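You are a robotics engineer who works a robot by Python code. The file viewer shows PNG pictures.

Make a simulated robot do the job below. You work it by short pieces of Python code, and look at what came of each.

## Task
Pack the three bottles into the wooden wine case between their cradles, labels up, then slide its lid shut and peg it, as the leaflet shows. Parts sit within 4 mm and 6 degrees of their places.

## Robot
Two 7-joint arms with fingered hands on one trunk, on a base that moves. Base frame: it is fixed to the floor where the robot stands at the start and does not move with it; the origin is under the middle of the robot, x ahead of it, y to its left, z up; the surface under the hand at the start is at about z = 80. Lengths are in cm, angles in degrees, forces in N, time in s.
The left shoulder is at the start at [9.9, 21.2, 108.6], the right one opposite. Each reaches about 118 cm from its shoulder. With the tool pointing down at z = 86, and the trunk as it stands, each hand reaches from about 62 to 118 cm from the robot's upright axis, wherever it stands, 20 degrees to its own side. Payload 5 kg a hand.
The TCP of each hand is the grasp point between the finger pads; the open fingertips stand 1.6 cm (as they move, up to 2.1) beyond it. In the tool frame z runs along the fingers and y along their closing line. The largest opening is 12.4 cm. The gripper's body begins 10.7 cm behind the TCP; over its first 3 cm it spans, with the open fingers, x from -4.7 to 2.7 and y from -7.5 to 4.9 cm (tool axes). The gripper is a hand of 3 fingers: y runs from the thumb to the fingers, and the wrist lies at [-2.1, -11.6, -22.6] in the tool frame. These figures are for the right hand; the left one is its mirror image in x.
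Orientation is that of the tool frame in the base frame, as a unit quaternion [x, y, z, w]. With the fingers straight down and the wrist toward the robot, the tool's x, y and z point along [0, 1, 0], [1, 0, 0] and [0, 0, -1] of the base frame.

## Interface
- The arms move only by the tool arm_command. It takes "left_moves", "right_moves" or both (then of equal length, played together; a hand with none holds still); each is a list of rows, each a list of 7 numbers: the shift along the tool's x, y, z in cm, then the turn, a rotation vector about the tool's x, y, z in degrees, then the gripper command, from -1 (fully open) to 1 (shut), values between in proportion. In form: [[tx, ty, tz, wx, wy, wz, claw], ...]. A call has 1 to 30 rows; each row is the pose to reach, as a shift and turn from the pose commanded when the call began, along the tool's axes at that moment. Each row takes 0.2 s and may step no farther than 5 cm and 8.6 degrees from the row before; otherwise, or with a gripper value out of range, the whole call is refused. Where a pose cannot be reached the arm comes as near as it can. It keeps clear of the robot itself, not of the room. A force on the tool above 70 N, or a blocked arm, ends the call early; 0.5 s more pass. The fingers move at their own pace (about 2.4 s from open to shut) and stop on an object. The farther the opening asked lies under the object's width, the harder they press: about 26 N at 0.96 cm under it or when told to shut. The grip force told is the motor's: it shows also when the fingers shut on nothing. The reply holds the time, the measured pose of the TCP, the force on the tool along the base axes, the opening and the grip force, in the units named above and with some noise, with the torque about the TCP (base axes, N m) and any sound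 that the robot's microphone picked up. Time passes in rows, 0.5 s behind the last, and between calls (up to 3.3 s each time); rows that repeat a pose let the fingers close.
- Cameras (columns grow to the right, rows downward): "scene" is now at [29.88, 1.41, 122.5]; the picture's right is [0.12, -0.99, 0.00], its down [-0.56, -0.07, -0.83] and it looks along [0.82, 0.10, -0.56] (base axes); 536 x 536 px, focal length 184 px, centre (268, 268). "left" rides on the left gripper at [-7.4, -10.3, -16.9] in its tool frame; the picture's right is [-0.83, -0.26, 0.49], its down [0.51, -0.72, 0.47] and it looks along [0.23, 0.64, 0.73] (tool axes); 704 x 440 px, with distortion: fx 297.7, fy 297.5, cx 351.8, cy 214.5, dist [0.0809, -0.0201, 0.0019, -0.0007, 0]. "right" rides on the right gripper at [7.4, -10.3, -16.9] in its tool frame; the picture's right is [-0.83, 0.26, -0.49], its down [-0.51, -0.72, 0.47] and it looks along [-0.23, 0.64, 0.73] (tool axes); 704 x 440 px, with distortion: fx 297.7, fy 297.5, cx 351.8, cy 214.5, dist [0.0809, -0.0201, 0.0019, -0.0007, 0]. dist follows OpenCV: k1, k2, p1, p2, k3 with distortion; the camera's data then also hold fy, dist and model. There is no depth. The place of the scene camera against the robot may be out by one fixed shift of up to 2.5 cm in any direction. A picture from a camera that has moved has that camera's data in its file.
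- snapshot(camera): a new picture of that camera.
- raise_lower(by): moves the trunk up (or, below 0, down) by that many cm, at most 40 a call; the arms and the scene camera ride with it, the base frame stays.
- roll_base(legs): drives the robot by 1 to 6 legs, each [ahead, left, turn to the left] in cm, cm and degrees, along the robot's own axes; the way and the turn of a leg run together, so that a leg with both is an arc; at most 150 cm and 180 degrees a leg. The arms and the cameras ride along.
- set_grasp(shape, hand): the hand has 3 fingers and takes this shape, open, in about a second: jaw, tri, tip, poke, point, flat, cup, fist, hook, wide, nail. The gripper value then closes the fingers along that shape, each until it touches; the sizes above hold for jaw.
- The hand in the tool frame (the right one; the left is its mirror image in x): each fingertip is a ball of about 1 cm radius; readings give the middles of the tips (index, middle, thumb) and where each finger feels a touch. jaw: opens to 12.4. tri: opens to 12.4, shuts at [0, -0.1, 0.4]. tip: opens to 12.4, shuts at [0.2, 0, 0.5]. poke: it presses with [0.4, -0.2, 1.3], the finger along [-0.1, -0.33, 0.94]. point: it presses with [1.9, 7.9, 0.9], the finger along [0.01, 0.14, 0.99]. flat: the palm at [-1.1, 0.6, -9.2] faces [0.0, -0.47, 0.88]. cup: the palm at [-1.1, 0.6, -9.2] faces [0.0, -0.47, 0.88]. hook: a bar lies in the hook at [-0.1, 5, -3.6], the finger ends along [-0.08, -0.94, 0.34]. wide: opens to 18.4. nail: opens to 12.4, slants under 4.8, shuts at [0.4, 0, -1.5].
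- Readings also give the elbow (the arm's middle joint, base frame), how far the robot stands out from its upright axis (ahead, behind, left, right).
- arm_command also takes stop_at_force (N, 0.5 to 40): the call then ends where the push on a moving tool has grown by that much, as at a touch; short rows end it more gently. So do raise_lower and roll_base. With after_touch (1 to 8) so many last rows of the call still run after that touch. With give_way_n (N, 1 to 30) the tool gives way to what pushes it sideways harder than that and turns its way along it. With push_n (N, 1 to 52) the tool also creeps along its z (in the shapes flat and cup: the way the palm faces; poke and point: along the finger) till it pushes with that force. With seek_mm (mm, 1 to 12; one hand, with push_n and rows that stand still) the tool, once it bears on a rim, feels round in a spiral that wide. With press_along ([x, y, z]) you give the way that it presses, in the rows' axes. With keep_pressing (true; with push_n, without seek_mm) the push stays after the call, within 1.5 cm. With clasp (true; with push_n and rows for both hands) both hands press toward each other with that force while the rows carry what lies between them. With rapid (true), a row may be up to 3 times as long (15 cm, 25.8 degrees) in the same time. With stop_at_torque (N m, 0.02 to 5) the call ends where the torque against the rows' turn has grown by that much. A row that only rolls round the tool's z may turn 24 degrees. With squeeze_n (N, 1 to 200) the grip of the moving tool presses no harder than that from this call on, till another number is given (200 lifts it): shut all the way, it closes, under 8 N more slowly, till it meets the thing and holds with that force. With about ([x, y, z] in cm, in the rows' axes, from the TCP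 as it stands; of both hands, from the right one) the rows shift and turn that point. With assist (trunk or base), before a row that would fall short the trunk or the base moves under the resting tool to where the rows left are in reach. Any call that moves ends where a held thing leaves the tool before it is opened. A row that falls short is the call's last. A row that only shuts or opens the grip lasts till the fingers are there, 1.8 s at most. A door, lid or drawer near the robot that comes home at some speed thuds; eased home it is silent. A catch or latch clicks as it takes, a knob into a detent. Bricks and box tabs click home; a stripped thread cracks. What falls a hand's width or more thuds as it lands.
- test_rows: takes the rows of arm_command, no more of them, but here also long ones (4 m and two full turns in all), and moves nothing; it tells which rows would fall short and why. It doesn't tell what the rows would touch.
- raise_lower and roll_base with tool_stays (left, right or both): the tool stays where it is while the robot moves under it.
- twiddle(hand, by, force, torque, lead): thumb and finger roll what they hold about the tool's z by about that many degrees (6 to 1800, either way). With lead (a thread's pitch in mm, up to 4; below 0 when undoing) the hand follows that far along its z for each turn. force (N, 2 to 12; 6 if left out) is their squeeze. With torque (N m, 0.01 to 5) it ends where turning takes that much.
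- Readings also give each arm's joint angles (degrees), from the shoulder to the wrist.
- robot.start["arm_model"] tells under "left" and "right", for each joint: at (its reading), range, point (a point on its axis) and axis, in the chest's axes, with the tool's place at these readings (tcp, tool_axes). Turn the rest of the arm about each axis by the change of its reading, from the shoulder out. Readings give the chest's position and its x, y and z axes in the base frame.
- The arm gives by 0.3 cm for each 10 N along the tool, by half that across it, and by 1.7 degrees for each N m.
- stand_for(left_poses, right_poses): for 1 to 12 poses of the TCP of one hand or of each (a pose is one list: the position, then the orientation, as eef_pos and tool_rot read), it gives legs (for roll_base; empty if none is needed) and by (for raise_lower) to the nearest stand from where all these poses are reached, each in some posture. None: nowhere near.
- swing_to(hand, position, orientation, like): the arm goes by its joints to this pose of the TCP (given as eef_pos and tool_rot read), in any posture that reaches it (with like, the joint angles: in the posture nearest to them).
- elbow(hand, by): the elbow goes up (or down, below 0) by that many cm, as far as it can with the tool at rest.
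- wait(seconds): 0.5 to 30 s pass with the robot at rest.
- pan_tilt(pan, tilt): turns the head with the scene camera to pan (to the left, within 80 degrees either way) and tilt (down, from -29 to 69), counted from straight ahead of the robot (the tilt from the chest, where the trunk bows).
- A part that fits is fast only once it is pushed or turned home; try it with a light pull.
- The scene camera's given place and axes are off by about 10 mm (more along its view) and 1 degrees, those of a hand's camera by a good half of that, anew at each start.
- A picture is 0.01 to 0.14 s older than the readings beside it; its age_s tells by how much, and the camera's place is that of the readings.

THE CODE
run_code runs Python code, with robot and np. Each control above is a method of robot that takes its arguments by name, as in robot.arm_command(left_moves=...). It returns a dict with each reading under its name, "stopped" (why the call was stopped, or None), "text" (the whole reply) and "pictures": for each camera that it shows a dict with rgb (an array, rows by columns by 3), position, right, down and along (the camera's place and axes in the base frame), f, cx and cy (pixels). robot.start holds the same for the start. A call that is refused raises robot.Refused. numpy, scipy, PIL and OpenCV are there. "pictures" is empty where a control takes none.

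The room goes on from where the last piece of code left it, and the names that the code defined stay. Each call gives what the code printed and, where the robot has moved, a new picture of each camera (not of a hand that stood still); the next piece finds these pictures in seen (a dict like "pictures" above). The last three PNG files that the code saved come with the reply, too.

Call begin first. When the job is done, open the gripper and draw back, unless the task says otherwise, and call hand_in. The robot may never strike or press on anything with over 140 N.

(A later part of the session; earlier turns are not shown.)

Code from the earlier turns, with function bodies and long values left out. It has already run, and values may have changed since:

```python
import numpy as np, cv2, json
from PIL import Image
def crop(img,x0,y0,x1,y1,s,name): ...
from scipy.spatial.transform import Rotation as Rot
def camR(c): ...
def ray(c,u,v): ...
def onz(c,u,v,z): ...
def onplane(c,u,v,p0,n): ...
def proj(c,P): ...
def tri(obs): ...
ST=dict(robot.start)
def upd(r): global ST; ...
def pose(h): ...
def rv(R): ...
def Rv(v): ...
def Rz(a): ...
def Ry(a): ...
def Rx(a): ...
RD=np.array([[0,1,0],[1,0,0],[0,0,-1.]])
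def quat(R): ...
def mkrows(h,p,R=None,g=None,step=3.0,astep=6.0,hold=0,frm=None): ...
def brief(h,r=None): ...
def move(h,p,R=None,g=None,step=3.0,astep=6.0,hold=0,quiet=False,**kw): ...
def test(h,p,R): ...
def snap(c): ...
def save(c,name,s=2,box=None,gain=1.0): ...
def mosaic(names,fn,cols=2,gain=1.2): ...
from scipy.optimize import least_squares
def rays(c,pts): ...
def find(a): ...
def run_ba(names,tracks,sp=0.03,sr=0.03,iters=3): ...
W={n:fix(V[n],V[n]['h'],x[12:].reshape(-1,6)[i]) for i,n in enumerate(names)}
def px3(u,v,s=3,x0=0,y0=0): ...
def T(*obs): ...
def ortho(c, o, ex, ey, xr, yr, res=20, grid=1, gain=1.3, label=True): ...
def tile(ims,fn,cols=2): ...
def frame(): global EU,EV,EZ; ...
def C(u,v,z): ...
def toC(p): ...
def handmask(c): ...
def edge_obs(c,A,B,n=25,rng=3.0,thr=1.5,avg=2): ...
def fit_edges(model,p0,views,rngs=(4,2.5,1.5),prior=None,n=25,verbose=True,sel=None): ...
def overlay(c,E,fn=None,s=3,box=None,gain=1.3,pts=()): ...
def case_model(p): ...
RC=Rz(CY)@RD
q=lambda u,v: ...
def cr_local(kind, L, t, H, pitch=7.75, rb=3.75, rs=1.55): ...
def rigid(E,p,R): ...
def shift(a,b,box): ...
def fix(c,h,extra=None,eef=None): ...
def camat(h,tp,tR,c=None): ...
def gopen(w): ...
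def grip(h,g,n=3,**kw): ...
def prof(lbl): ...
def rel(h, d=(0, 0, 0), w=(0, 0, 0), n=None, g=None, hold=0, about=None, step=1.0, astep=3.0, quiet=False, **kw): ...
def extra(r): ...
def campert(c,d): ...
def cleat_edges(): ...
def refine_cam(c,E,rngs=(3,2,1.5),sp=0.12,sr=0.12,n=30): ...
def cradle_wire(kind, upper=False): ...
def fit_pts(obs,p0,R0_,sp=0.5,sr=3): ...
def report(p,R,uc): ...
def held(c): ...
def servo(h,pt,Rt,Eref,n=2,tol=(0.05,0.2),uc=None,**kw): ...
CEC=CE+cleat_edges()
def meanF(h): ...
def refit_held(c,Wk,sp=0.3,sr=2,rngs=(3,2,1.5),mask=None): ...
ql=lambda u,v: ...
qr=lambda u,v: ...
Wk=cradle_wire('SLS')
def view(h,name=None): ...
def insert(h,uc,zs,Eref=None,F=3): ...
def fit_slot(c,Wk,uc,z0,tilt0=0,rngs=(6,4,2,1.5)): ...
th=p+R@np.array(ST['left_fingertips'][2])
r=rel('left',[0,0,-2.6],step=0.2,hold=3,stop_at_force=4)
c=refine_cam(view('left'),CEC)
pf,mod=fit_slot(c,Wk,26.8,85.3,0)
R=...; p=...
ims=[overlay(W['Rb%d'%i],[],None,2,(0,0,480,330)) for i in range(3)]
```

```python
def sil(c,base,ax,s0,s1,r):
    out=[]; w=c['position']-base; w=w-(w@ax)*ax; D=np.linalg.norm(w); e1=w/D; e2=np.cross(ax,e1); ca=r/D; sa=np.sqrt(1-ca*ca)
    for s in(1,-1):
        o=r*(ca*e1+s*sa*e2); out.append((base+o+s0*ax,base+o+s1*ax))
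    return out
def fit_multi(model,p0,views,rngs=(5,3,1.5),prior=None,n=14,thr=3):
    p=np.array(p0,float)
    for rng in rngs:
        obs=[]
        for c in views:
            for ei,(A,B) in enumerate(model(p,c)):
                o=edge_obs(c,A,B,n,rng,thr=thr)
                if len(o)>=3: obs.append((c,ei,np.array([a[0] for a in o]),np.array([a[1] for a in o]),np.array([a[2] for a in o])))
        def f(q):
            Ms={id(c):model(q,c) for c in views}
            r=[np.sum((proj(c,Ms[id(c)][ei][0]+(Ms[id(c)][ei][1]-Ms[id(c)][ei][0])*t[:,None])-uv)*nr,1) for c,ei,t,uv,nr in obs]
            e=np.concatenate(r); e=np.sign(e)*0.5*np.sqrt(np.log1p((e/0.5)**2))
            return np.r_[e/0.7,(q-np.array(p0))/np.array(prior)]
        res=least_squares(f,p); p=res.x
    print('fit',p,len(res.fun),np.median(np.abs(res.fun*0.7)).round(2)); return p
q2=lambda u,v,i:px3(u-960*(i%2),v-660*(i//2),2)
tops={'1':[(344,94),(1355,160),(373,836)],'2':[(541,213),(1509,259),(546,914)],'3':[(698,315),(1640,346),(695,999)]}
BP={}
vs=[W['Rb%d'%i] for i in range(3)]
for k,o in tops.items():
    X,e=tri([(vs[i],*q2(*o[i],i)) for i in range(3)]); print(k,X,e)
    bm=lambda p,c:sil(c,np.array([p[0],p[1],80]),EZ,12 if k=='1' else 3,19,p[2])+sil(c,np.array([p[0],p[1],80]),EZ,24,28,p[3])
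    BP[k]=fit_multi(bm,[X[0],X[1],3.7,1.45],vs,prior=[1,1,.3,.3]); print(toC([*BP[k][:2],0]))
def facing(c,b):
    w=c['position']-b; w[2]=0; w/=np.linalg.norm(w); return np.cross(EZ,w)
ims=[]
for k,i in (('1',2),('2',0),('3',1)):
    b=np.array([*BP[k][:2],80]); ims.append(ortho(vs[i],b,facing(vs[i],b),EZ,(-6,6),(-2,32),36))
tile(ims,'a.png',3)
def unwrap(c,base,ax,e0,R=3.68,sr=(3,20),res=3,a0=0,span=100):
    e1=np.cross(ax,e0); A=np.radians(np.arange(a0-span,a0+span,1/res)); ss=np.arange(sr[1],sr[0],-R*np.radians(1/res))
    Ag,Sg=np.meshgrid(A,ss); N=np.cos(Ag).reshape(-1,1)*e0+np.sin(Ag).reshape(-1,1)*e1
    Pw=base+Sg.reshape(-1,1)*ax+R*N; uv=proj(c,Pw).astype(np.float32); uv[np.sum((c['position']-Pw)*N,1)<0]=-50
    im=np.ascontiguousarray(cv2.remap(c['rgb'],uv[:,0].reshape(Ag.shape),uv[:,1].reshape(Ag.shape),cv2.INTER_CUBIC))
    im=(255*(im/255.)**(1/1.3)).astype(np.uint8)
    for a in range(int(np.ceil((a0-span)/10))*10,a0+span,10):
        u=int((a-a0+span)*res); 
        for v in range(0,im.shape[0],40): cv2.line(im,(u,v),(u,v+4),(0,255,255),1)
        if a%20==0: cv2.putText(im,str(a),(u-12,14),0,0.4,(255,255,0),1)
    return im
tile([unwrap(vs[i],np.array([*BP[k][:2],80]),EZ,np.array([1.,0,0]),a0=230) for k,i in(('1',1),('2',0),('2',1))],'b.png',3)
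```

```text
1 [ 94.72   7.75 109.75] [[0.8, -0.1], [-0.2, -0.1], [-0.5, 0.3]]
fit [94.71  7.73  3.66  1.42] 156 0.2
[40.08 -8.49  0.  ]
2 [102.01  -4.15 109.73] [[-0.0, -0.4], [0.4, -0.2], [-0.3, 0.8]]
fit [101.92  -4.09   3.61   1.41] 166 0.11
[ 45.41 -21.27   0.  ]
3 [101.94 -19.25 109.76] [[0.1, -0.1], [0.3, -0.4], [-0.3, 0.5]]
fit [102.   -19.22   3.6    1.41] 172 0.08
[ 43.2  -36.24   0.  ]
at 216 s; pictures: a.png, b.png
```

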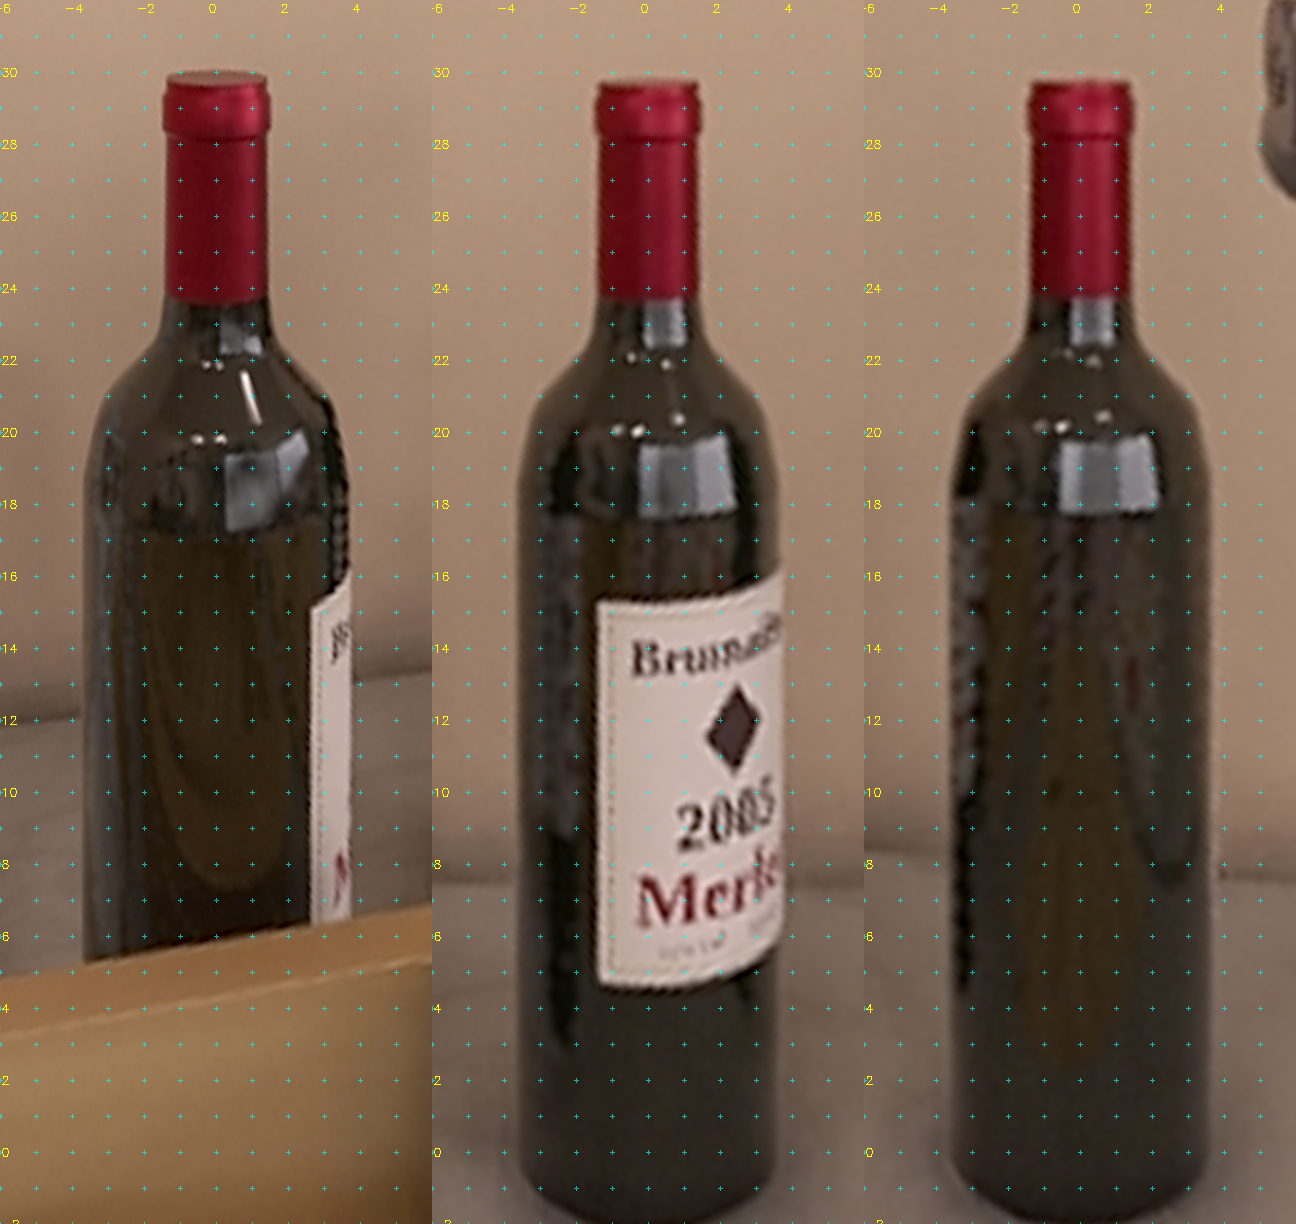

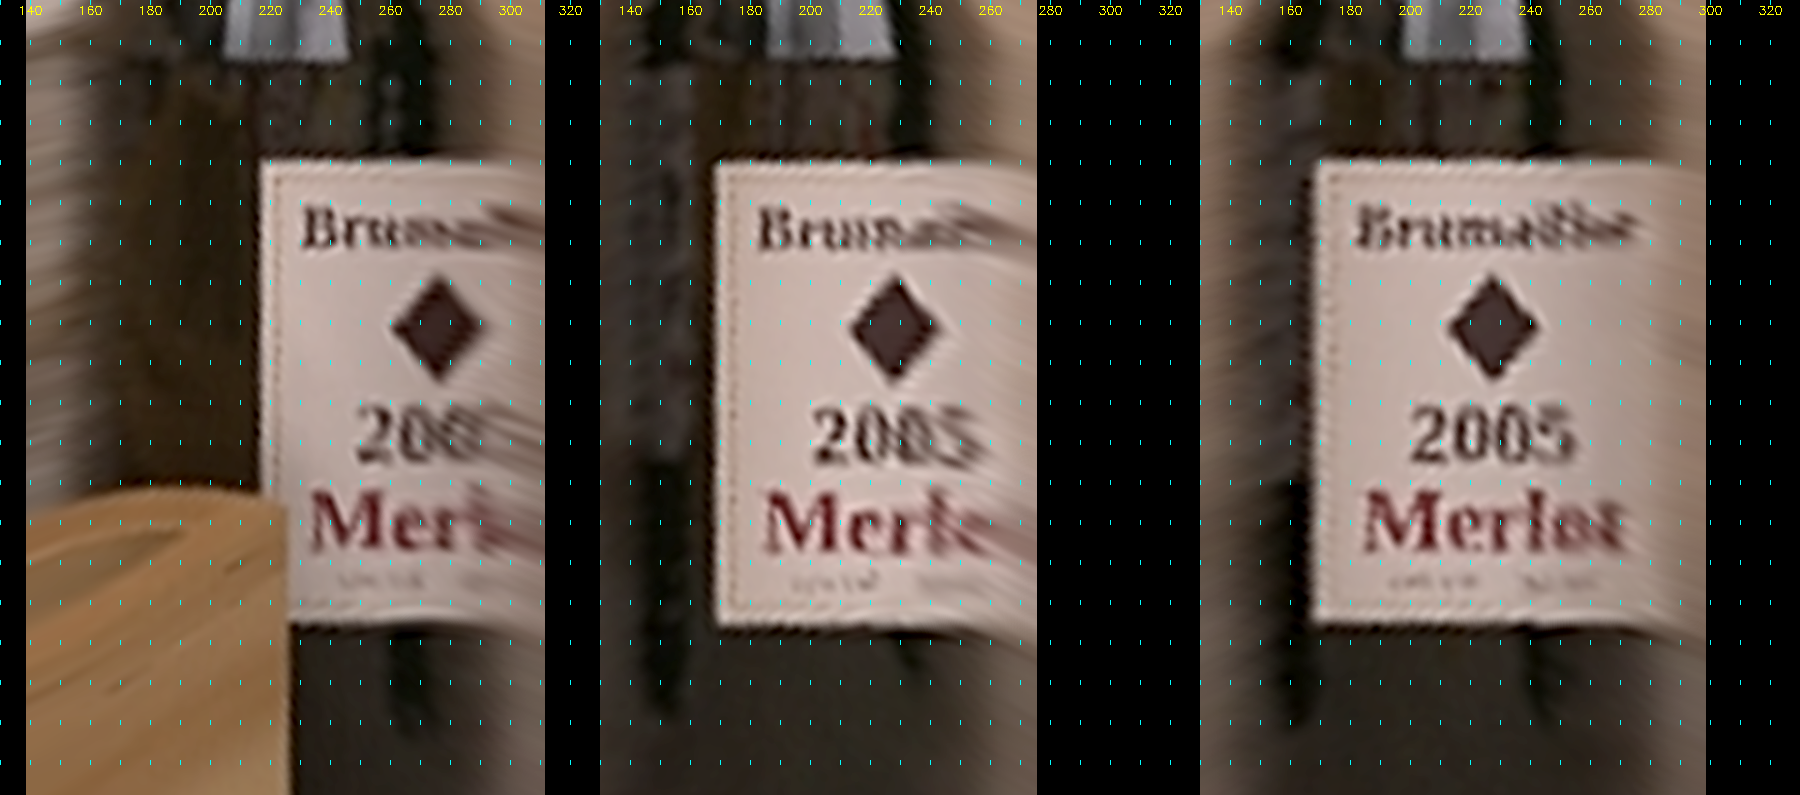

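```python
for c,u,v in [(W['Rb2'],0,197),(W['Rb2'],300,252),(W['Rb0'],330,268),(W['Rb1'],330,312),(W['Rb0'],160,197)]:
    X=onz(c,u,v,80); print('wall',X,toC(X))
X,e=T(('Rb0',*px3(237,65,2)),('Rb2',*px3(109,69,2))); print('leaflet top right',X,toC(X),e)
for nm,o in dict(lidBL=(('Rb0',*px3(418,600,2)),('Rb1',*px3(357,583,2)),('Rc8',275,127),('Rc7',334,168)),lidFL=(('Rc8',112,265),('Rc7',254,331)),lidhole=(('Rc8',222.5,320.5),('Lc7',591.5,28.5))).items():
    X,e=T(*o); print(nm,X,toC(X),e)
AM=robot.start['arm_model']
def chest():
    return np.array(ST['chest position'],float),Rot.from_matrix(np.array(ST['chest axes'],float).T).as_matrix()
def fk(h,q,ch=None):
    m=AM[h]; cp,cR=ch or chest(); R=np.eye(3); t=np.zeros(3); pts=[]; axs=[]
    for i in range(7):
        a=np.array(m['axis'][i]); a=a/np.linalg.norm(a); p=np.array(m['point'][i])
        pts.append(R@p+t); axs.append(R@a)
        Ri=Rot.from_rotvec(a*np.radians(q[i]-m['at'][i])).as_matrix()
        t=R@(p-Ri@p)+t; R=R@Ri
    tcp=R@np.array(m['tcp'])+t; TR=R@Rot.from_matrix(np.array(m['tool_axes']).T).as_matrix()
    return cp+cR@tcp,cR@TR,cp+np.array(pts)@cR.T,np.array(axs)@cR.T
for h_ in('left','right'):
    p,R,pts,_=fk(h_,ST[h_+'_joint angles']); print(p-pose(h_)[0],rv(R@pose(h_)[1].T),ST[h_+'_elbow']); print(pts)
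def ik(h,p,R,q0,ch=None,wq=0.002,elb=None,iters=80):
    lim=np.array(AM[h]['range']); q=np.clip(np.array(q0,float),lim[:,0]+1,lim[:,1]-1); q0=q.copy()
    for it in range(iters):
        pp,RR,pts,axs=fk(h,q,ch); e=np.r_[np.array(p)-pp,rv(R@RR.T)*0.4]
        J=np.vstack([np.cross(axs,pp-pts).T*np.pi/180,axs.T*0.4])
        mid=lim.mean(1); half=(lim[:,1]-lim[:,0])/2; z=(q-mid)/half
        g=-z**7*6
        if elb is not None:
            Je=np.zeros(7); Je[:3]=np.cross(axs[:3],pts[3]-pts[:3])[:,2]*np.pi/180; g=g+Je*(elb-pts[3][2])*2
        wt=np.where(np.abs(z)>0.97,0.15,1.0); Jw=J*wt
        Jp=(Jw.T@np.linalg.inv(Jw@Jw.T+0.002*np.eye(6)))*wt[:,None]
        dq=Jp@e+(np.eye(7)-Jp@J)@g*(1 if it<iters-8 else 0)
        s=max(1,np.abs(dq).max()/10); q=np.clip(q+dq/s,lim[:,0],lim[:,1])
        if np.linalg.norm(e)<0.02 and np.abs(dq).max()<0.05: break
    pp,RR,pts,_=fk(h,q,ch); err=np.linalg.norm(np.r_[np.array(p)-pp,rv(R@RR.T)*0.4])
    return q,err,np.minimum(q-lim[:,0],lim[:,1]-q).min(),pts
cp0,cR0=chest(); b0=np.array(ST['robot x, y, heading']); print(cp0,b0)
CHL=(Rz(-b0[2])@(cp0-[b0[0],b0[1],0]),Rz(-b0[2])@cR0)
def chat(x,y,hd,dz=0): return (np.array([x,y,dz])+Rz(hd)@CHL[0],Rz(hd)@CHL[1])
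```

```text
wall [113.76  20.08  80.  ] [60.79  0.82 80.  ]
wall [122.37 -34.29  80.  ] [ 61.04 -54.23  80.  ]
wall [122.81 -33.89  80.  ] [ 61.53 -53.89  80.  ]
wall [119.28 -30.    80.  ] [ 58.64 -49.52  80.  ]
wall [114.78   8.13  80.  ] [ 59.98 -11.14  80.  ]
leaflet top right [104.56  19.01 106.38] [ 51.53   1.17 106.38] [[0.6, -0.7], [-0.7, 1.1]]
lidBL [ 89.63 -11.72  81.96] [ 32.11 -26.94  81.96] [[0.4, -0.3], [-0.7, 0.5], [-0.2, 0.3], [0.3, -0.6]]
lidFL [ 57.45 -16.37  82.1 ] [ -0.4  -26.66  82.1 ] [[-0.3, 0.3], [0.1, -0.3]]
lidhole [ 59.98 -28.84  82.21] [  0.2  -39.37  82.21] [[-0.2, 0.2], [-0.2, -0.0]]
[-0.    0.07 -0.08] [ 0.06  0.01 -0.14] [2.64, 68.79, 118.59]
[[-12.98  16.6  109.7 ]
 [-14.3   24.87 109.7 ]
 [-10.12  38.43 111.88]
 [  2.75  68.88 118.29]
 [ 15.    62.9  123.47]
 [ 36.71  44.19 132.44]
 [ 39.98  44.7  128.06]]
[-0.1  -0.01 -0.16] [-0.13 -0.16  0.04] [35.97, -36.73, 106.15]
[[ -8.96  -8.68 109.71]
 [ -7.65 -16.94 109.71]
 [  4.91 -23.75 108.35]
 [ 35.94 -36.68 106.2 ]
 [ 42.4  -24.29 110.41]
 [ 48.67   3.65 119.41]
 [ 53.42   1.44 117.75]]
[-12.58   3.71 110.87] [-20.38   2.41   9.2 ]
at 216 s; pictures: none, as the robot has not moved
```

```python
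def arm_spheres(pts):
    e,w,s=pts[3],pts[5],pts[1]
    return [(s+(e-s)*.4,9),(s+(e-s)*.75,8),(e,8),(e+(w-e)*.3,6.5),(e+(w-e)*.55,8.5),(e+(w-e)*.68,8.8),(e+(w-e)*.85,6.5),(w,6),(pts[6],5)]
def hand_spheres(h,p,R,w=7.3):
    k=(w-3)/4.3; lin=lambda a,b:np.array(a)+(np.array(b)-np.array(a))*k
    L=[(lin([0,-2.5,.4],[0,-4.65,.4]),1.0),(lin([0,-3.9,-1.9],[0,-5.7,-2.0]),1.15),(lin([0,-4.5,-4],[0,-5.7,-4]),1.15),(lin([0,-5,-6.2],[0,-5.7,-6.2]),1.5),(lin([0,-4.2,-9],[0,-4.6,-9]),2.1),
       (lin([1,2.45,.5],[1,4.6,.5]),1.0),(lin([1,3.8,-1],[1,5.7,-1.1]),1.1),(lin([1,4.8,-4.2],[1,6.0,-4.5]),1.2),(lin([1,4.3,-7],[1,5.2,-7]),1.2),
       (lin([-1.4,2.45,.5],[-1.4,4.6,.5]),1.0),(lin([-1.5,4.4,-.7],[-1.5,6.3,-.7]),1.1),(lin([-1.8,5.7,-3.7],[-1.8,7.1,-4]),1.2),(lin([-2,4.8,-7],[-2,5.6,-7]),1.2),
       ([-2,3.5,-10.3],1.9),([1,3.5,-10.3],1.9),([-1,0,-11.8],3.0),([-1,-4.5,-14.3],3.4),([-2,-7.5,-17.5],4),([7.4,-10.6,-17.5],3.0),([4,-10,-18.5],2.5)]
    m=np.array([1 if h=='right' else -1,1,1])
    return [(p+R@(np.array(a)*m),r) for a,r in L]
def dbox(q,lo,hi): 
    d=np.maximum(np.array(lo)-q,q-np.array(hi)); return np.linalg.norm(np.maximum(d,0))+min(d.max(),0)
def dseg(q,a,b): t=np.clip((q-a)@(b-a)/((b-a)@(b-a)),0,1); return np.linalg.norm(q-a-t*(b-a))
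BOT={k:(np.array([*BP[k][:2],80.]),EZ.copy()) for k in '123'}
def obstacles(Pw,skip=()):
    q=toC(Pw)
    D={'table':dbox(q,[-3,-200,76],[61,200,80]),'wall':61-q[0],'caseL':dbox(q,[-.8,12.35,80],[33.4,13.36,91]),'caseR':dbox(q,[-.8,-13.36,80],[33.4,-12.35,91]),
       'caseF':dbox(q,[-.8,-13,80],[.8,13,89.8]),'caseB':dbox(q,[32,-13,80],[33.4,13,91]),'floor':dbox(q,[0,-13,80],[33,13,80.8]),'lid':dbox(q,[-.6,-52.5,80],[32.3,-26.5,82.2]),'lidh':dbox(q,[2,-45,80],[6,-34,84]),
       'peg':dbox(q,[2,-24,80],[7,-19,86]),'rack':dbox(q,[2,18,80],[19,43,85.1]),'leaf':min(dseg(q,np.array([37,v,80]),np.array([51.5,v,106.4])) for v in(np.clip(q[1],1,42),))}
    for k,(b,a) in BOT.items():
        s=np.clip((Pw-b)@a,0,29.8); rr=np.interp(s,[18.5,20.5,22.5],[3.65,3.3,1.5]); rad=np.linalg.norm(Pw-b-((Pw-b)@a)*a); ds=abs((Pw-b)@a-s)
        D['b'+k]=np.hypot(max(rad-rr,0),ds) if ds>0 else rad-rr
    return {k:v for k,v in D.items() if k not in skip}
def clear(sph,skip=()):
    best=(99,'',0)
    for i,(p,r) in enumerate(sph):
        for k,d in obstacles(p,skip).items():
            if d-r<best[0]: best=(round(d-r,2),k,i)
    return best
def Rside(h,al,pitch=0):
    z=Rz(al)[:,0]; x=EZ if h=='right' else -EZ; R=np.array([x,np.cross(z,x),z]).T
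    return Rv(pitch*Rz(al)[:,1])@R
def Router(side,rho):  # side=+1 left slot (right hand), -1 right slot (left hand)
    z=side*np.sin(np.radians(rho))*EV-np.cos(np.radians(rho))*EZ; x=side*EU; return np.array([x,np.cross(z,x),z]).T
def bestik(h,p,R,ch,n=6,elb=None):
    out=[]; rs=np.random.RandomState(0); lim=np.array(AM[h]['range'])
    seeds=[ST[h+'_joint angles']]+[[110,50,-40,90,q5,q6,q7] for q5,q6,q7 in[(70,-60,0),(70,-60,110),(70,-60,-110),(-70,60,0),(-70,-40,90),(0,40,-90),(-100,60,110)]]
    for s in seeds:
        q,e,m,pts=ik(h,p,R,s,ch,elb=elb)
        if e<0.1 and not any(np.abs(q-o[0]).max()<25 for o in out): out.append((q,m,clear(arm_spheres(pts)),pts[3]))
    return out
def show(nm,h,p,R,ch,w=7.3,skip=(),elb=None):
    print(nm,'hand clr',clear(hand_spheres(h,np.array(p,float),R,w),skip))
    for q,m,cl_,e in bestik(h,p,R,ch,elb=elb): print('    q',np.round(q),'margin %.0f'%m,cl_,'elbow',np.round(e))
ch=chat(8,-5,9)
b3=BOT['3'][0]
for yaw in(-70,-30,40,100): show('top %d'%yaw,'right',b3+[0,0,27],Rz(yaw)@RD,ch,4,('b3',))
for al in(20,45): show('side %d'%al,'right',b3+[0,0,12],Rside('right',al),ch,9.5,('b3',),elb=110)
Ro=Router(1,44); show('outerL','right',C(13.5,8,85.2)-1.25*Ro[:,2],Ro,ch,7.15,elb=110)
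```

```text
top -70 hand clr (np.float64(8.04), 'b2', 3)
    q [ 151.   29. -109.   70.   78. -107.  111.] margin 8 (np.float64(11.89), 'b3', 8) elbow [ 63. -39. 127.]
    q [ 151.   29. -111.   70. -101.  106.  -69.] margin 9 (np.float64(11.89), 'b3', 8) elbow [ 63. -38. 128.]
    q [ 110.  -19.   26.   70.  -76. -108.   39.] margin 4 (np.float64(1.77), 'caseR', 2) elbow [ 63.  -4. 101.]
top -30 hand clr (np.float64(10.77), 'b2', 3)
    q [137.  41. -84.  83.  60. -97.  75.] margin 18 (np.float64(11.9), 'b3', 8) elbow [ 62. -47. 118.]
    q [ 104.  -14.   20.   83.  -47. -106.    6.] margin 9 (np.float64(-0.86), 'caseR', 2) elbow [63. -7. 96.]
    q [ 143.   41.  -93.   83. -115.   93. -103.] margin 22 (np.float64(11.9), 'b3', 8) elbow [ 61. -47. 121.]
top 40 hand clr (np.float64(8.99), 'b2', 7)
    q [123.  45. -60.  77.  82. -80.  -2.] margin 35 (np.float64(11.9), 'b3', 8) elbow [ 61. -50. 110.]
    q [ 104.   22.  -10.   77. -136.  107.  165.] margin 7 (np.float64(4.61), 'lidh', 2) elbow [ 66. -35.  97.]
top 100 hand clr (np.float64(6.28), 'b2', 11)
    q [ 132.   33.  -72.   44.  115. -100.  -71.] margin 15 (np.float64(9.41), 'wall', 7) elbow [ 65. -41. 116.]
    q [136.  33. -81.  44. -58.  97. 107.] margin 18 (np.float64(9.4), 'wall', 7) elbow [ 65. -41. 118.]
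side 20 hand clr (np.float64(3.8), 'lid', 17)
    q [ 74.  43. -47. 108. -30. -74. 167.] margin 5 (np.float64(-6.02), 'lidh', 4) elbow [ 50. -51.  82.]
    q [ 129.   47. -119.  108.   -8.  -87. -154.] margin 18 (np.float64(1.65), 'lid', 7) elbow [ 60. -52. 110.]
side 45 hand clr (np.float64(3.8), 'lid', 17)
    q [ 70.  52. -41. 107. -20. -40. 168.] margin 4 (np.float64(-3.25), 'lidh', 5) elbow [ 46. -57.  85.]
    q [ 128.   59. -118.  107.  -26.  -55. -148.] margin 24 (np.float64(1.64), 'lid', 7) elbow [ 54. -59. 109.]
    q [  68.  -23.   38.  107. -154.   51. -146.] margin 0 (np.float64(-8.38), 'lid', 4) elbow [44. -4. 73.]
outerL hand clr (np.float64(0.37), 'floor', 10)
    q [126.  23. -90. 113. -89.  83.  -0.] margin 31 (np.float64(10.5), 'caseR', 5) elbow [ 68. -33. 110.]
at 216 s; pictures: none, as the robot has not moved
```

```python
def goto(x,y,hd=None,**kw):
    b=np.array(ST['robot x, y, heading']); d=Rz(-b[2])@np.array([x-b[0],y-b[1],0]); legs=[]
    if np.linalg.norm(d)>0.5: legs.append([float(d[0]),float(d[1]),0.])
    if hd is not None and abs(hd-b[2])>0.5: legs.append([0.,0.,float(hd-b[2])])
    r=upd(robot.roll_base(legs=legs,**kw)); print('base',ST['robot x, y, heading'],r['stopped']); return r
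def status(h):
    q=ST[h+'_joint angles']; p,R,pts,_=fk(h,q); print(h,'q',q,'elbow',ST[h+'_elbow'],'arm clr',clear(arm_spheres(pts)))
move('left',C(-8,40,114),RC)
move('right',[52,-22,120],Rz(0)@Ry(-10)@RD)
status('left');status('right')
goto(10,-4)
brief('left');brief('right');status('left');status('right')
print(test('right',b3+[0,0,36],Rz(-60)@RD))
```

```text
left t 217.6 p [ 39.94  48.09 114.2 ] F [-0.8, 0.9, -0.3] T [0.02, -0.02, -0.03] open 12.01 gf 0.1 stop: None
   err [ 0.11 -0.27  0.2 ] [0.   0.   0.35]
right t 220.2 p [ 52.15 -22.   120.23] F [1.0, 0.3, 0.3] T [-0.02, -0.02, 0.01] open 12.36 gf 0.0 stop: None
   err [0.15 0.   0.23] [-0.24  0.02 -0.1 ]
left q [148.2, 71.8, -81.2, 115.2, 84.0, -87.5, 43.1] elbow [-4.8, 71.22, 117.67] arm clr (np.float64(45.5), 'rack', 8)
right q [123.0, 63.6, -44.0, 117.2, 67.4, -103.5, 49.0] elbow [22.29, -54.71, 111.47] arm clr (np.float64(41.41), 'table', 2)
base [10.06, -4.27, 9.1] None
left t 222.9 p [ 70.69  41.84 114.17] F [0.3, 0.3, 0.4] T [0.03, -0.01, 0.0] open 12.01 gf 0.0 stop: None
right t 222.9 p [ 82.9  -28.25 120.15] F [-0.3, -0.2, -0.1] T [-0.01, -0.02, 0.0] open 12.36 gf 0.0 stop: None
left q [148.2, 71.8, -81.2, 115.2, 84.0, -87.6, 43.1] elbow [25.8, 64.89, 117.8] arm clr (np.float64(31.37), 'caseL', 0)
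right q [122.9, 63.6, -43.9, 117.2, 67.4, -103.4, 49.0] elbow [52.78, -60.85, 111.8] arm clr (np.float64(24.8), 'table', 2)
every row is in reach
right fingertips at the last pose, as now bent (base frame): [[106.3, -24.9, 115.5], [104.2, -26.3, 115.4], [98.3, -13.0, 115.7]]
at 223 s; pictures: scene, right, left
```

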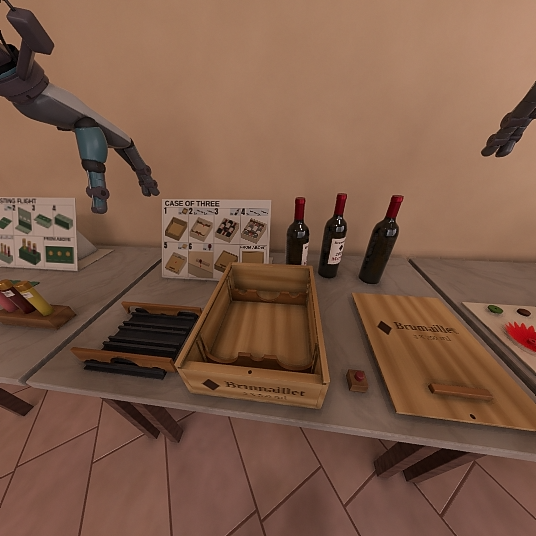

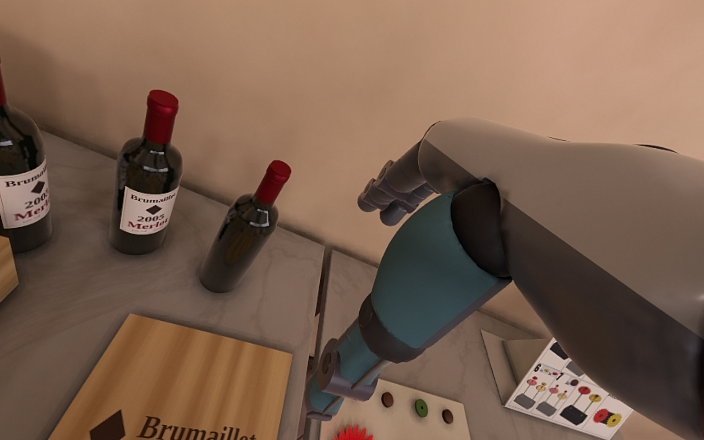

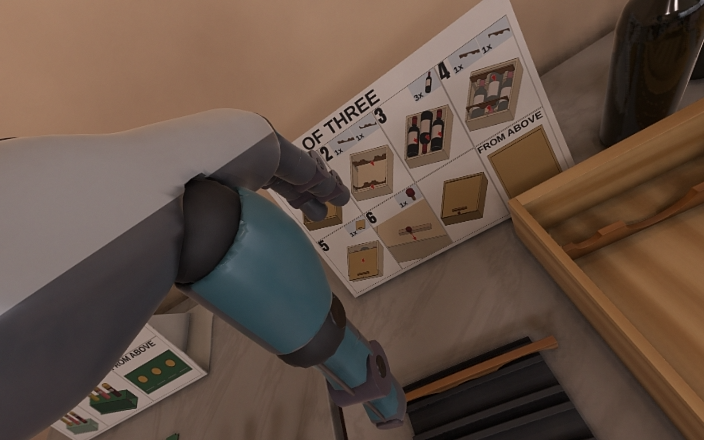

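```python
PROF=[(0,3.65),(18.5,3.65),(20.5,3.3),(21.3,2.7),(22.5,1.55),(24,1.42),(28.2,1.42),(28.3,1.5),(29.75,1.45)]
def bottle_wire(c,b,a):
    E=sil(c,b,a,0,18.5,3.65)+sil(c,b,a,23,29.75,1.42)
    e0=np.cross(a,[.3,.5,.8]); e0/=np.linalg.norm(e0); e1=np.cross(a,e0); A=np.linspace(0,2*np.pi,25)
    for s,r in((0,3.65),(29.75,1.42)):
        Pp=b+s*a+r*(np.cos(A)[:,None]*e0+np.sin(A)[:,None]*e1); E+=[(Pp[i],Pp[i+1]) for i in range(24)]
    return E
c=view('right','Rg0'); overlay(c,sum([bottle_wire(c,*BOT[k]) for k in '123'],[]),'a.png',3,(0,40,400,330))
upd(robot.set_grasp(shape='tri',hand='right'))
Rt=Rz(-60)@RD
move('right',b3+[0,0,38],Rt,g=gopen(5.0))
r=move('right',b3+[0,0,33],Rt,hold=3); status('right')
c=view('right','Rg1'); _=overlay(c,sum([bottle_wire(c,*BOT[k]) for k in '3'],[]),'b.png',3,(200,140,560,440),1.6,pts=[c['tp']+c['tR']@np.array(t) for t in ST['right_fingertips']])
```

```text
right t 226.6 p [102.08 -19.28 117.95] F [0.1, 0.2, 1.0] T [-0.02, 0.0, -0.01] open 4.96 gf 0.2 stop: None
   err [ 0.08 -0.06 -0.05] [ 0.19  0.17 -0.09]
right t 228.0 p [101.9  -19.11 113.02] F [0.0, -0.2, 0.2] T [0.01, 0.01, -0.02] open 4.96 gf 0.1 stop: None
   err [-0.1   0.11  0.02] [0.   0.   0.02]
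right q [149.7, 34.9, -97.6, 76.6, 70.6, -111.0, 100.3] elbow [64.73, -41.77, 126.11] arm clr (np.float64(17.63), 'b3', 8)
at 228 s; pictures: scene, right, a.png, b.png
```

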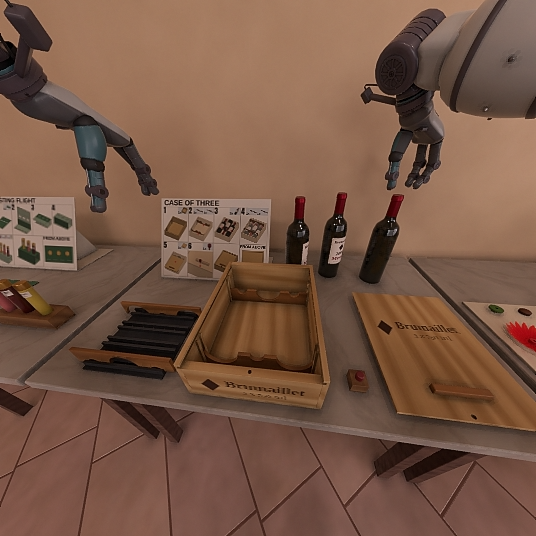

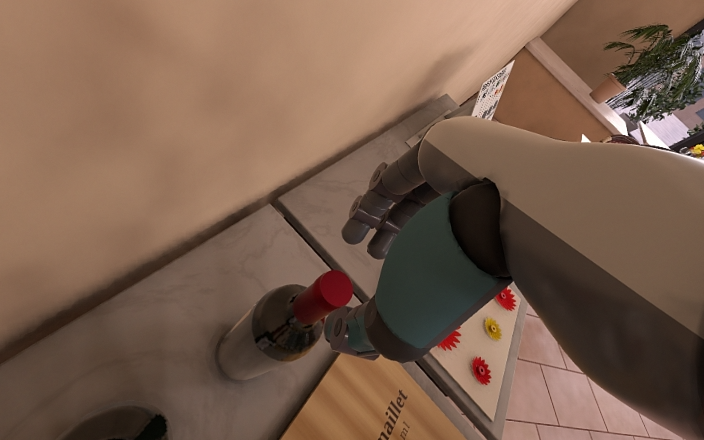

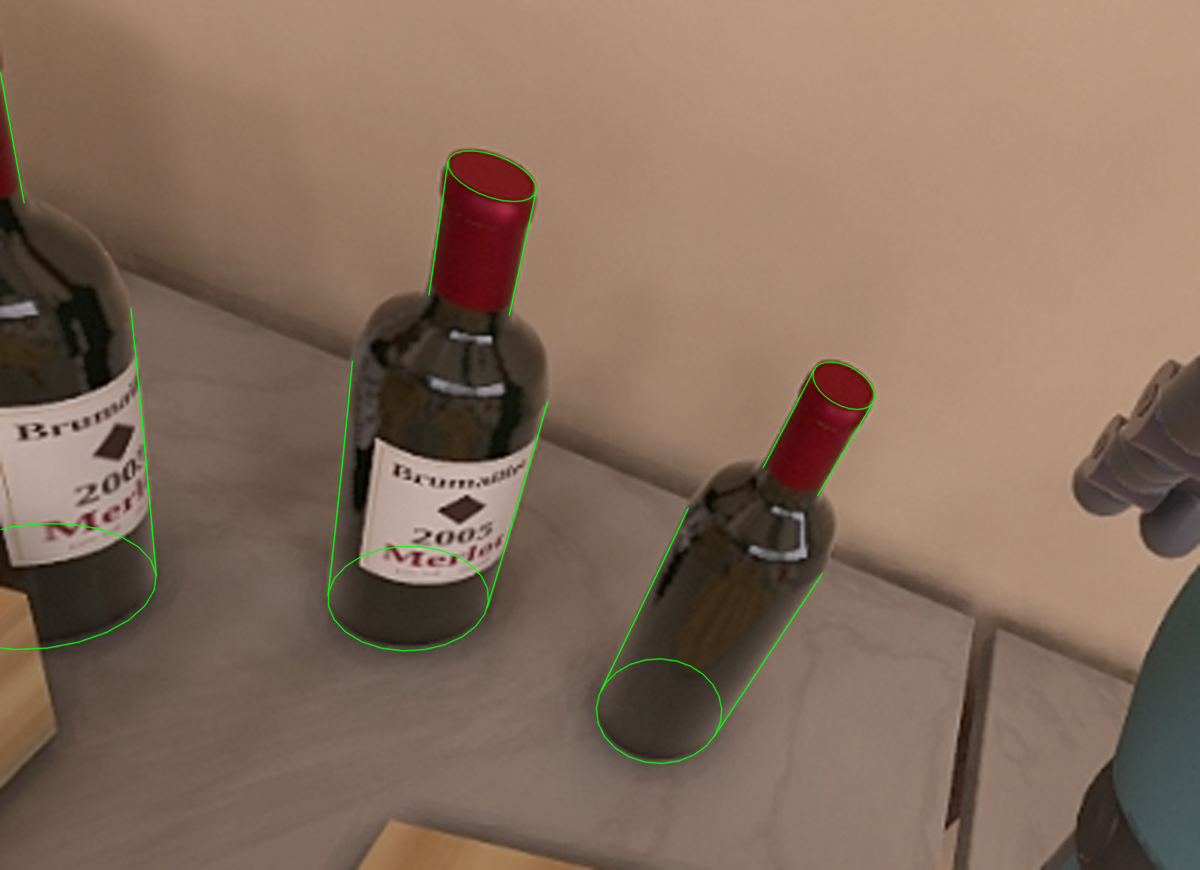

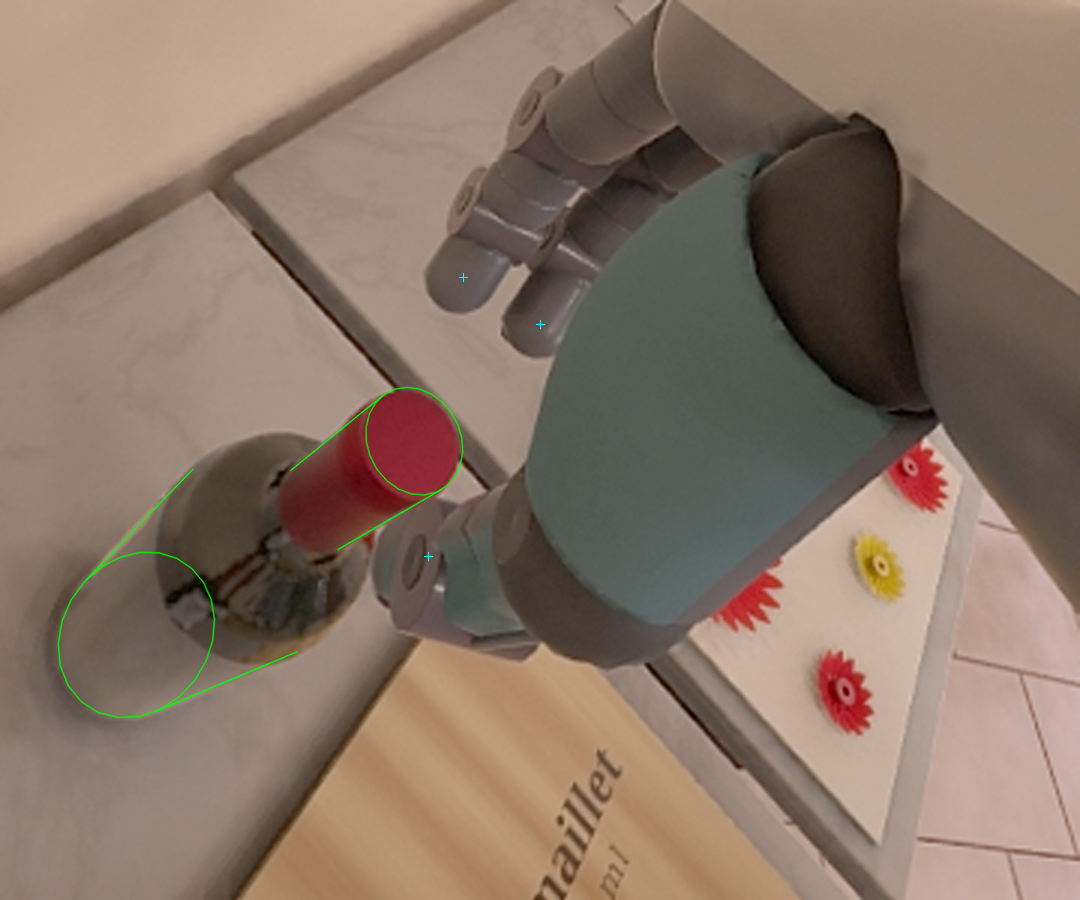

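```python
r=move('right',b3+[0,0,27.3]-0.15*Rt[:,1],Rt,step=0.8,hold=2,stop_at_force=4)
if not r['stopped']:
    r=grip('right',1,4,squeeze_n=200); brief('right',r); extra(r)
    r=rel('right',[0,0,2.0],step=0.3,hold=5); extra(r)
    c=view('right','Rg2'); save(c,'b.png',3,(200,140,560,440),1.6)
```

```text
right t 230.8 p [102.01 -19.16 107.26] F [-0.4, -0.6, 0.1] T [0.0, 0.0, -0.02] open 4.96 gf 0.0 stop: None
   err [ 0.08 -0.07 -0.04] [0.   0.   0.02]
right t 233.3 p [102.01 -19.15 107.23] F [-0.8, 0.6, -0.3] T [-0.04, 0.03, -0.02] open 1.9 gf 20.8 stop: None
  | left_mean force: [-0.09, -0.03, -0.26]
  | left_fingertips: [[-1.23, 7.1, 0.43], [1.22, 7.23, 0.52], [-0.03, -7.3, 0.22]]
  | right_mean force: [-0.14, 0.2, -0.08]
  | right_fingertips: [[1.24, 1.85, 0.5], [-1.3, 1.79, 0.44], [0.0, -2.07, 0.23]]
  | right_touch: [[0.9, 1.26, 0.52], [-0.79, 1.22, 0.39], [0.09, -1.38, 0.39]]
right t 236.6 p [101.95 -19.26 109.23] F [0.5, -0.5, -12.2] T [-0.01, 0.0, 0.0] open 1.72 gf 26.4 stop: None
  | left_mean force: [-0.09, -0.14, -0.23]
  | left_fingertips: [[-1.23, 7.1, 0.43], [1.22, 7.23, 0.52], [-0.03, -7.3, 0.22]]
  | right_mean force: [0.08, 0.16, -12.18]
  | right_fingertips: [[1.29, 1.82, 0.41], [-1.28, 1.7, 0.39], [0.0, -2.07, 0.23]]
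  | right_touch: [[0.99, 1.33, 0.5], [-0.75, 1.18, 0.55], [0.1, -1.34, 0.41]]
at 237 s; pictures: scene, right, b.png
```

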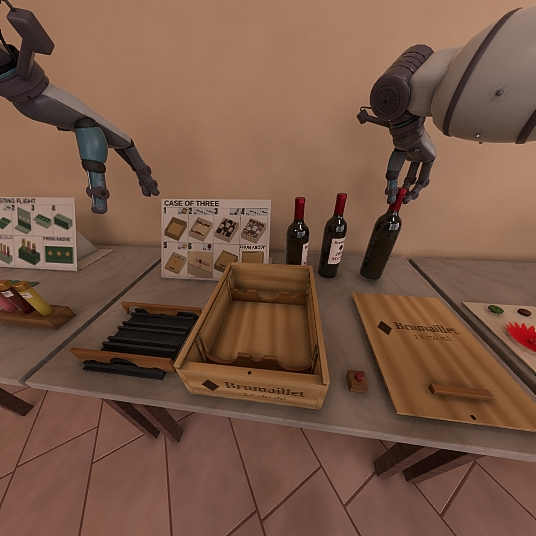

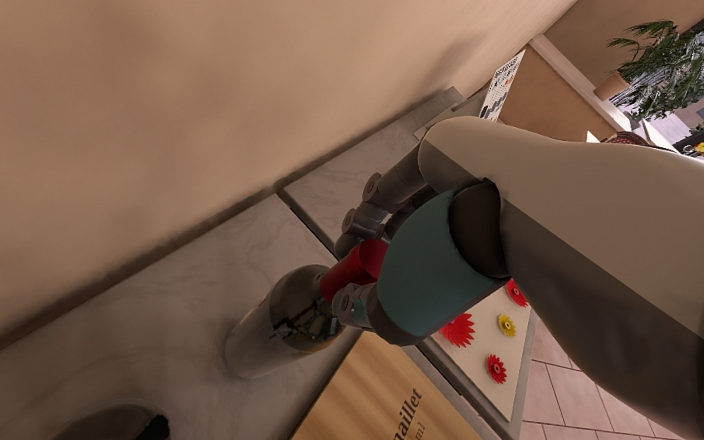

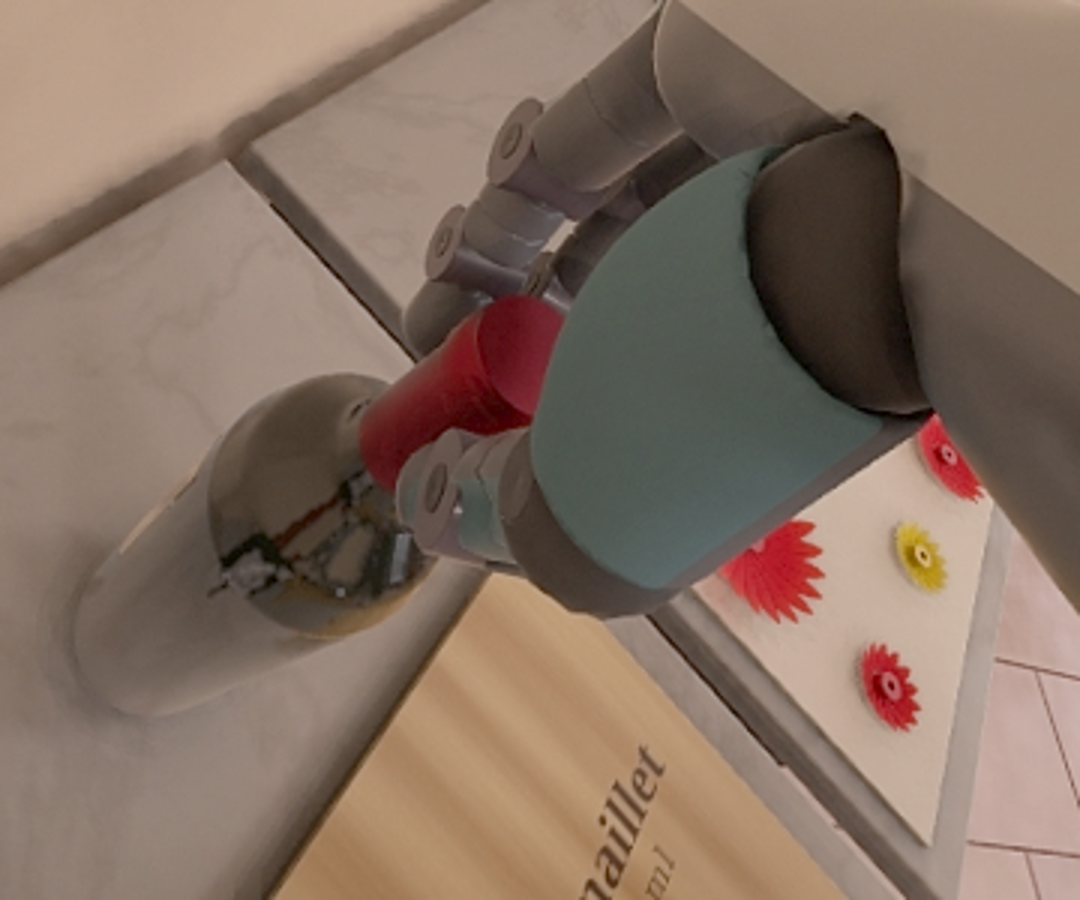

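```python
def setdown(h,dz=3.0,F=7,step=0.2):
    r=rel(h,[0,0,-dz],step=step,stop_at_force=F); r=upd(robot.wait(seconds=0.5)); print('  after set down',meanF(h),ST[h+'_eef_pos']); return r
p,R=pose('right'); print(test('right',p,Rz(120)@R)[:100])
r=rel('right',[0,0,0],[0,0,120],astep=5,hold=3); print(meanF('right')); status('right')
print(pose('right')[0],rv(pose('right')[1]@RD.T))
save(view('right'),'b.png',3,(200,140,560,440),1.6)
r=setdown('right')
```

```text
every row is in reach
right fingertips at the last pose, as now bent (base frame): [[101.8, -16.8, 1
right t 242.2 p [102.02 -19.06 109.33] F [0.2, 0.3, -12.5] T [0.03, -0.05, 0.0] open 1.72 gf 26.0 stop: None
[-0.37, 0.1, -11.97]
right q [137.2, 48.3, -80.9, 73.1, 107.7, -75.4, -24.8] elbow [61.5, -50.73, 117.44] arm clr (np.float64(13.98), 'b3', 8)
[102.02 -19.06 109.33] [-0.17 -0.17 60.34]
right t 245.4 p [101.96 -19.04 107.36] F [-0.1, -1.0, -9.1] T [0.02, -0.03, 0.0] open 1.72 gf 25.8 stop: stopped in row 14 (right hand): the force on the tool changed by as much as was asked; the commanded pose now lies on the row's line, as far along as the tool got
  after set down [0.21, -0.19, -9.47] [101.97, -19.06, 107.36]
at 246 s; pictures: scene, right, b.png
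```

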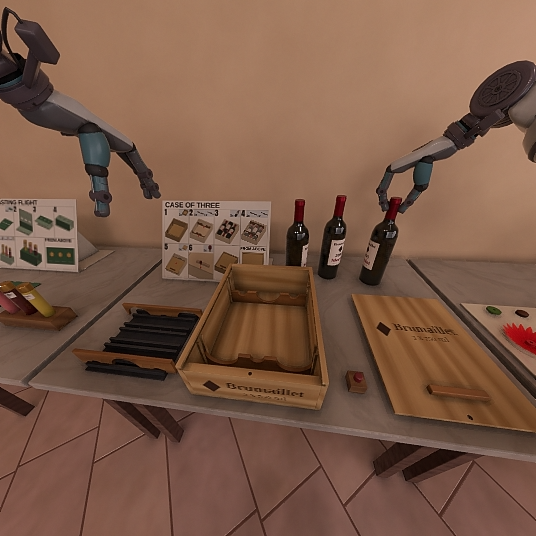

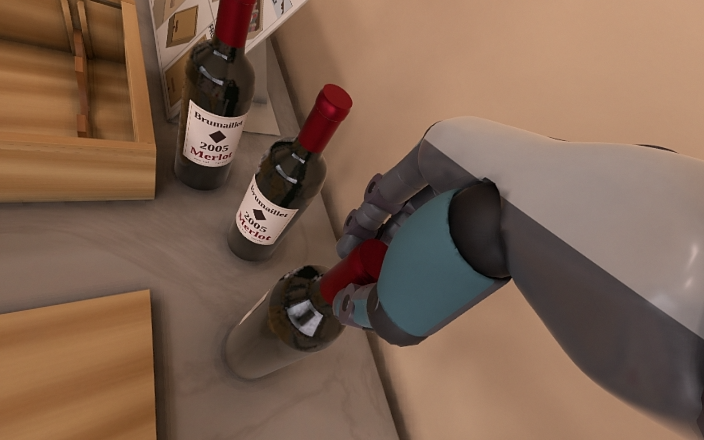

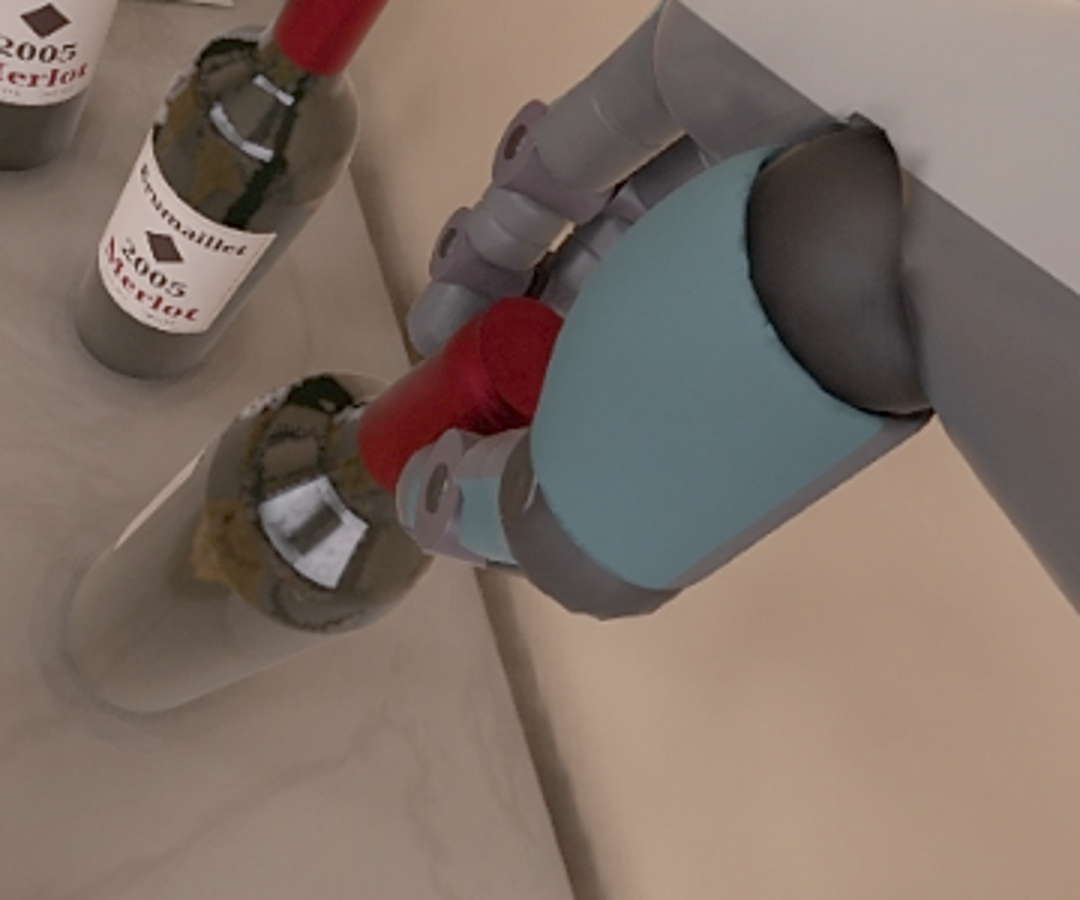

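```python
def unload(h,target=-1.5,n=5,k=0.025):
    for i in range(n):
        F=meanF(h)[2]
        if F>target: break
        rel(h,[0,0,-min(0.3,max(0.08,-F*k))],hold=3,quiet=True); print('  Fz',meanF(h),ST[h+'_eef_pos'])
unload('right')
grip('right',gopen(5.5),4)
rel('right',[0,0,6],step=1.5)
move('right',b3+[-12,-3,36],Rz(-20)@Ry(-10)@RD,hold=3)
c=view('right','Rg3')
def locate_upright(k,views,guess):
    bm=lambda p,c:sil(c,np.array([p[0],p[1],80]),EZ,3,18,3.63)+sil(c,np.array([p[0],p[1],80]),EZ,24,28,1.41)
    p=fit_multi(bm,guess[:2],views,prior=[.7,.7]); BOT[k]=(np.array([*p,80.]),EZ.copy()); return BOT[k][0]
b3=locate_upright('3',[c],b3)
overlay(c,bottle_wire(c,*BOT['3']),'a.png',2)
Image.fromarray(unwrap(c,b3,EZ,np.array([1.,0,0]),a0=150)).save('b.png')
```

```text
Fz [0.19, -0.56, -5.76] [101.96, -19.07, 107.34]
  Fz [-0.19, -1.4, -1.38] [101.92, -19.24, 107.19]
right t 252.9 p [102.06 -19.14 112.86] F [-0.1, -0.8, -0.1] T [-0.01, 0.0, 0.0] open 5.42 gf 0.0 stop: None
right t 256.4 p [ 89.95 -22.22 116.07] F [0.7, 0.0, -0.2] T [0.03, -0.01, 0.04] open 5.42 gf 0.1 stop: None
   err [-0.05 -0.    0.07] [-0.13 -0.11 -0.2 ]
fit [101.87 -19.48] 55 0.19
at 256 s; pictures: scene, right, a.png, b.png
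```

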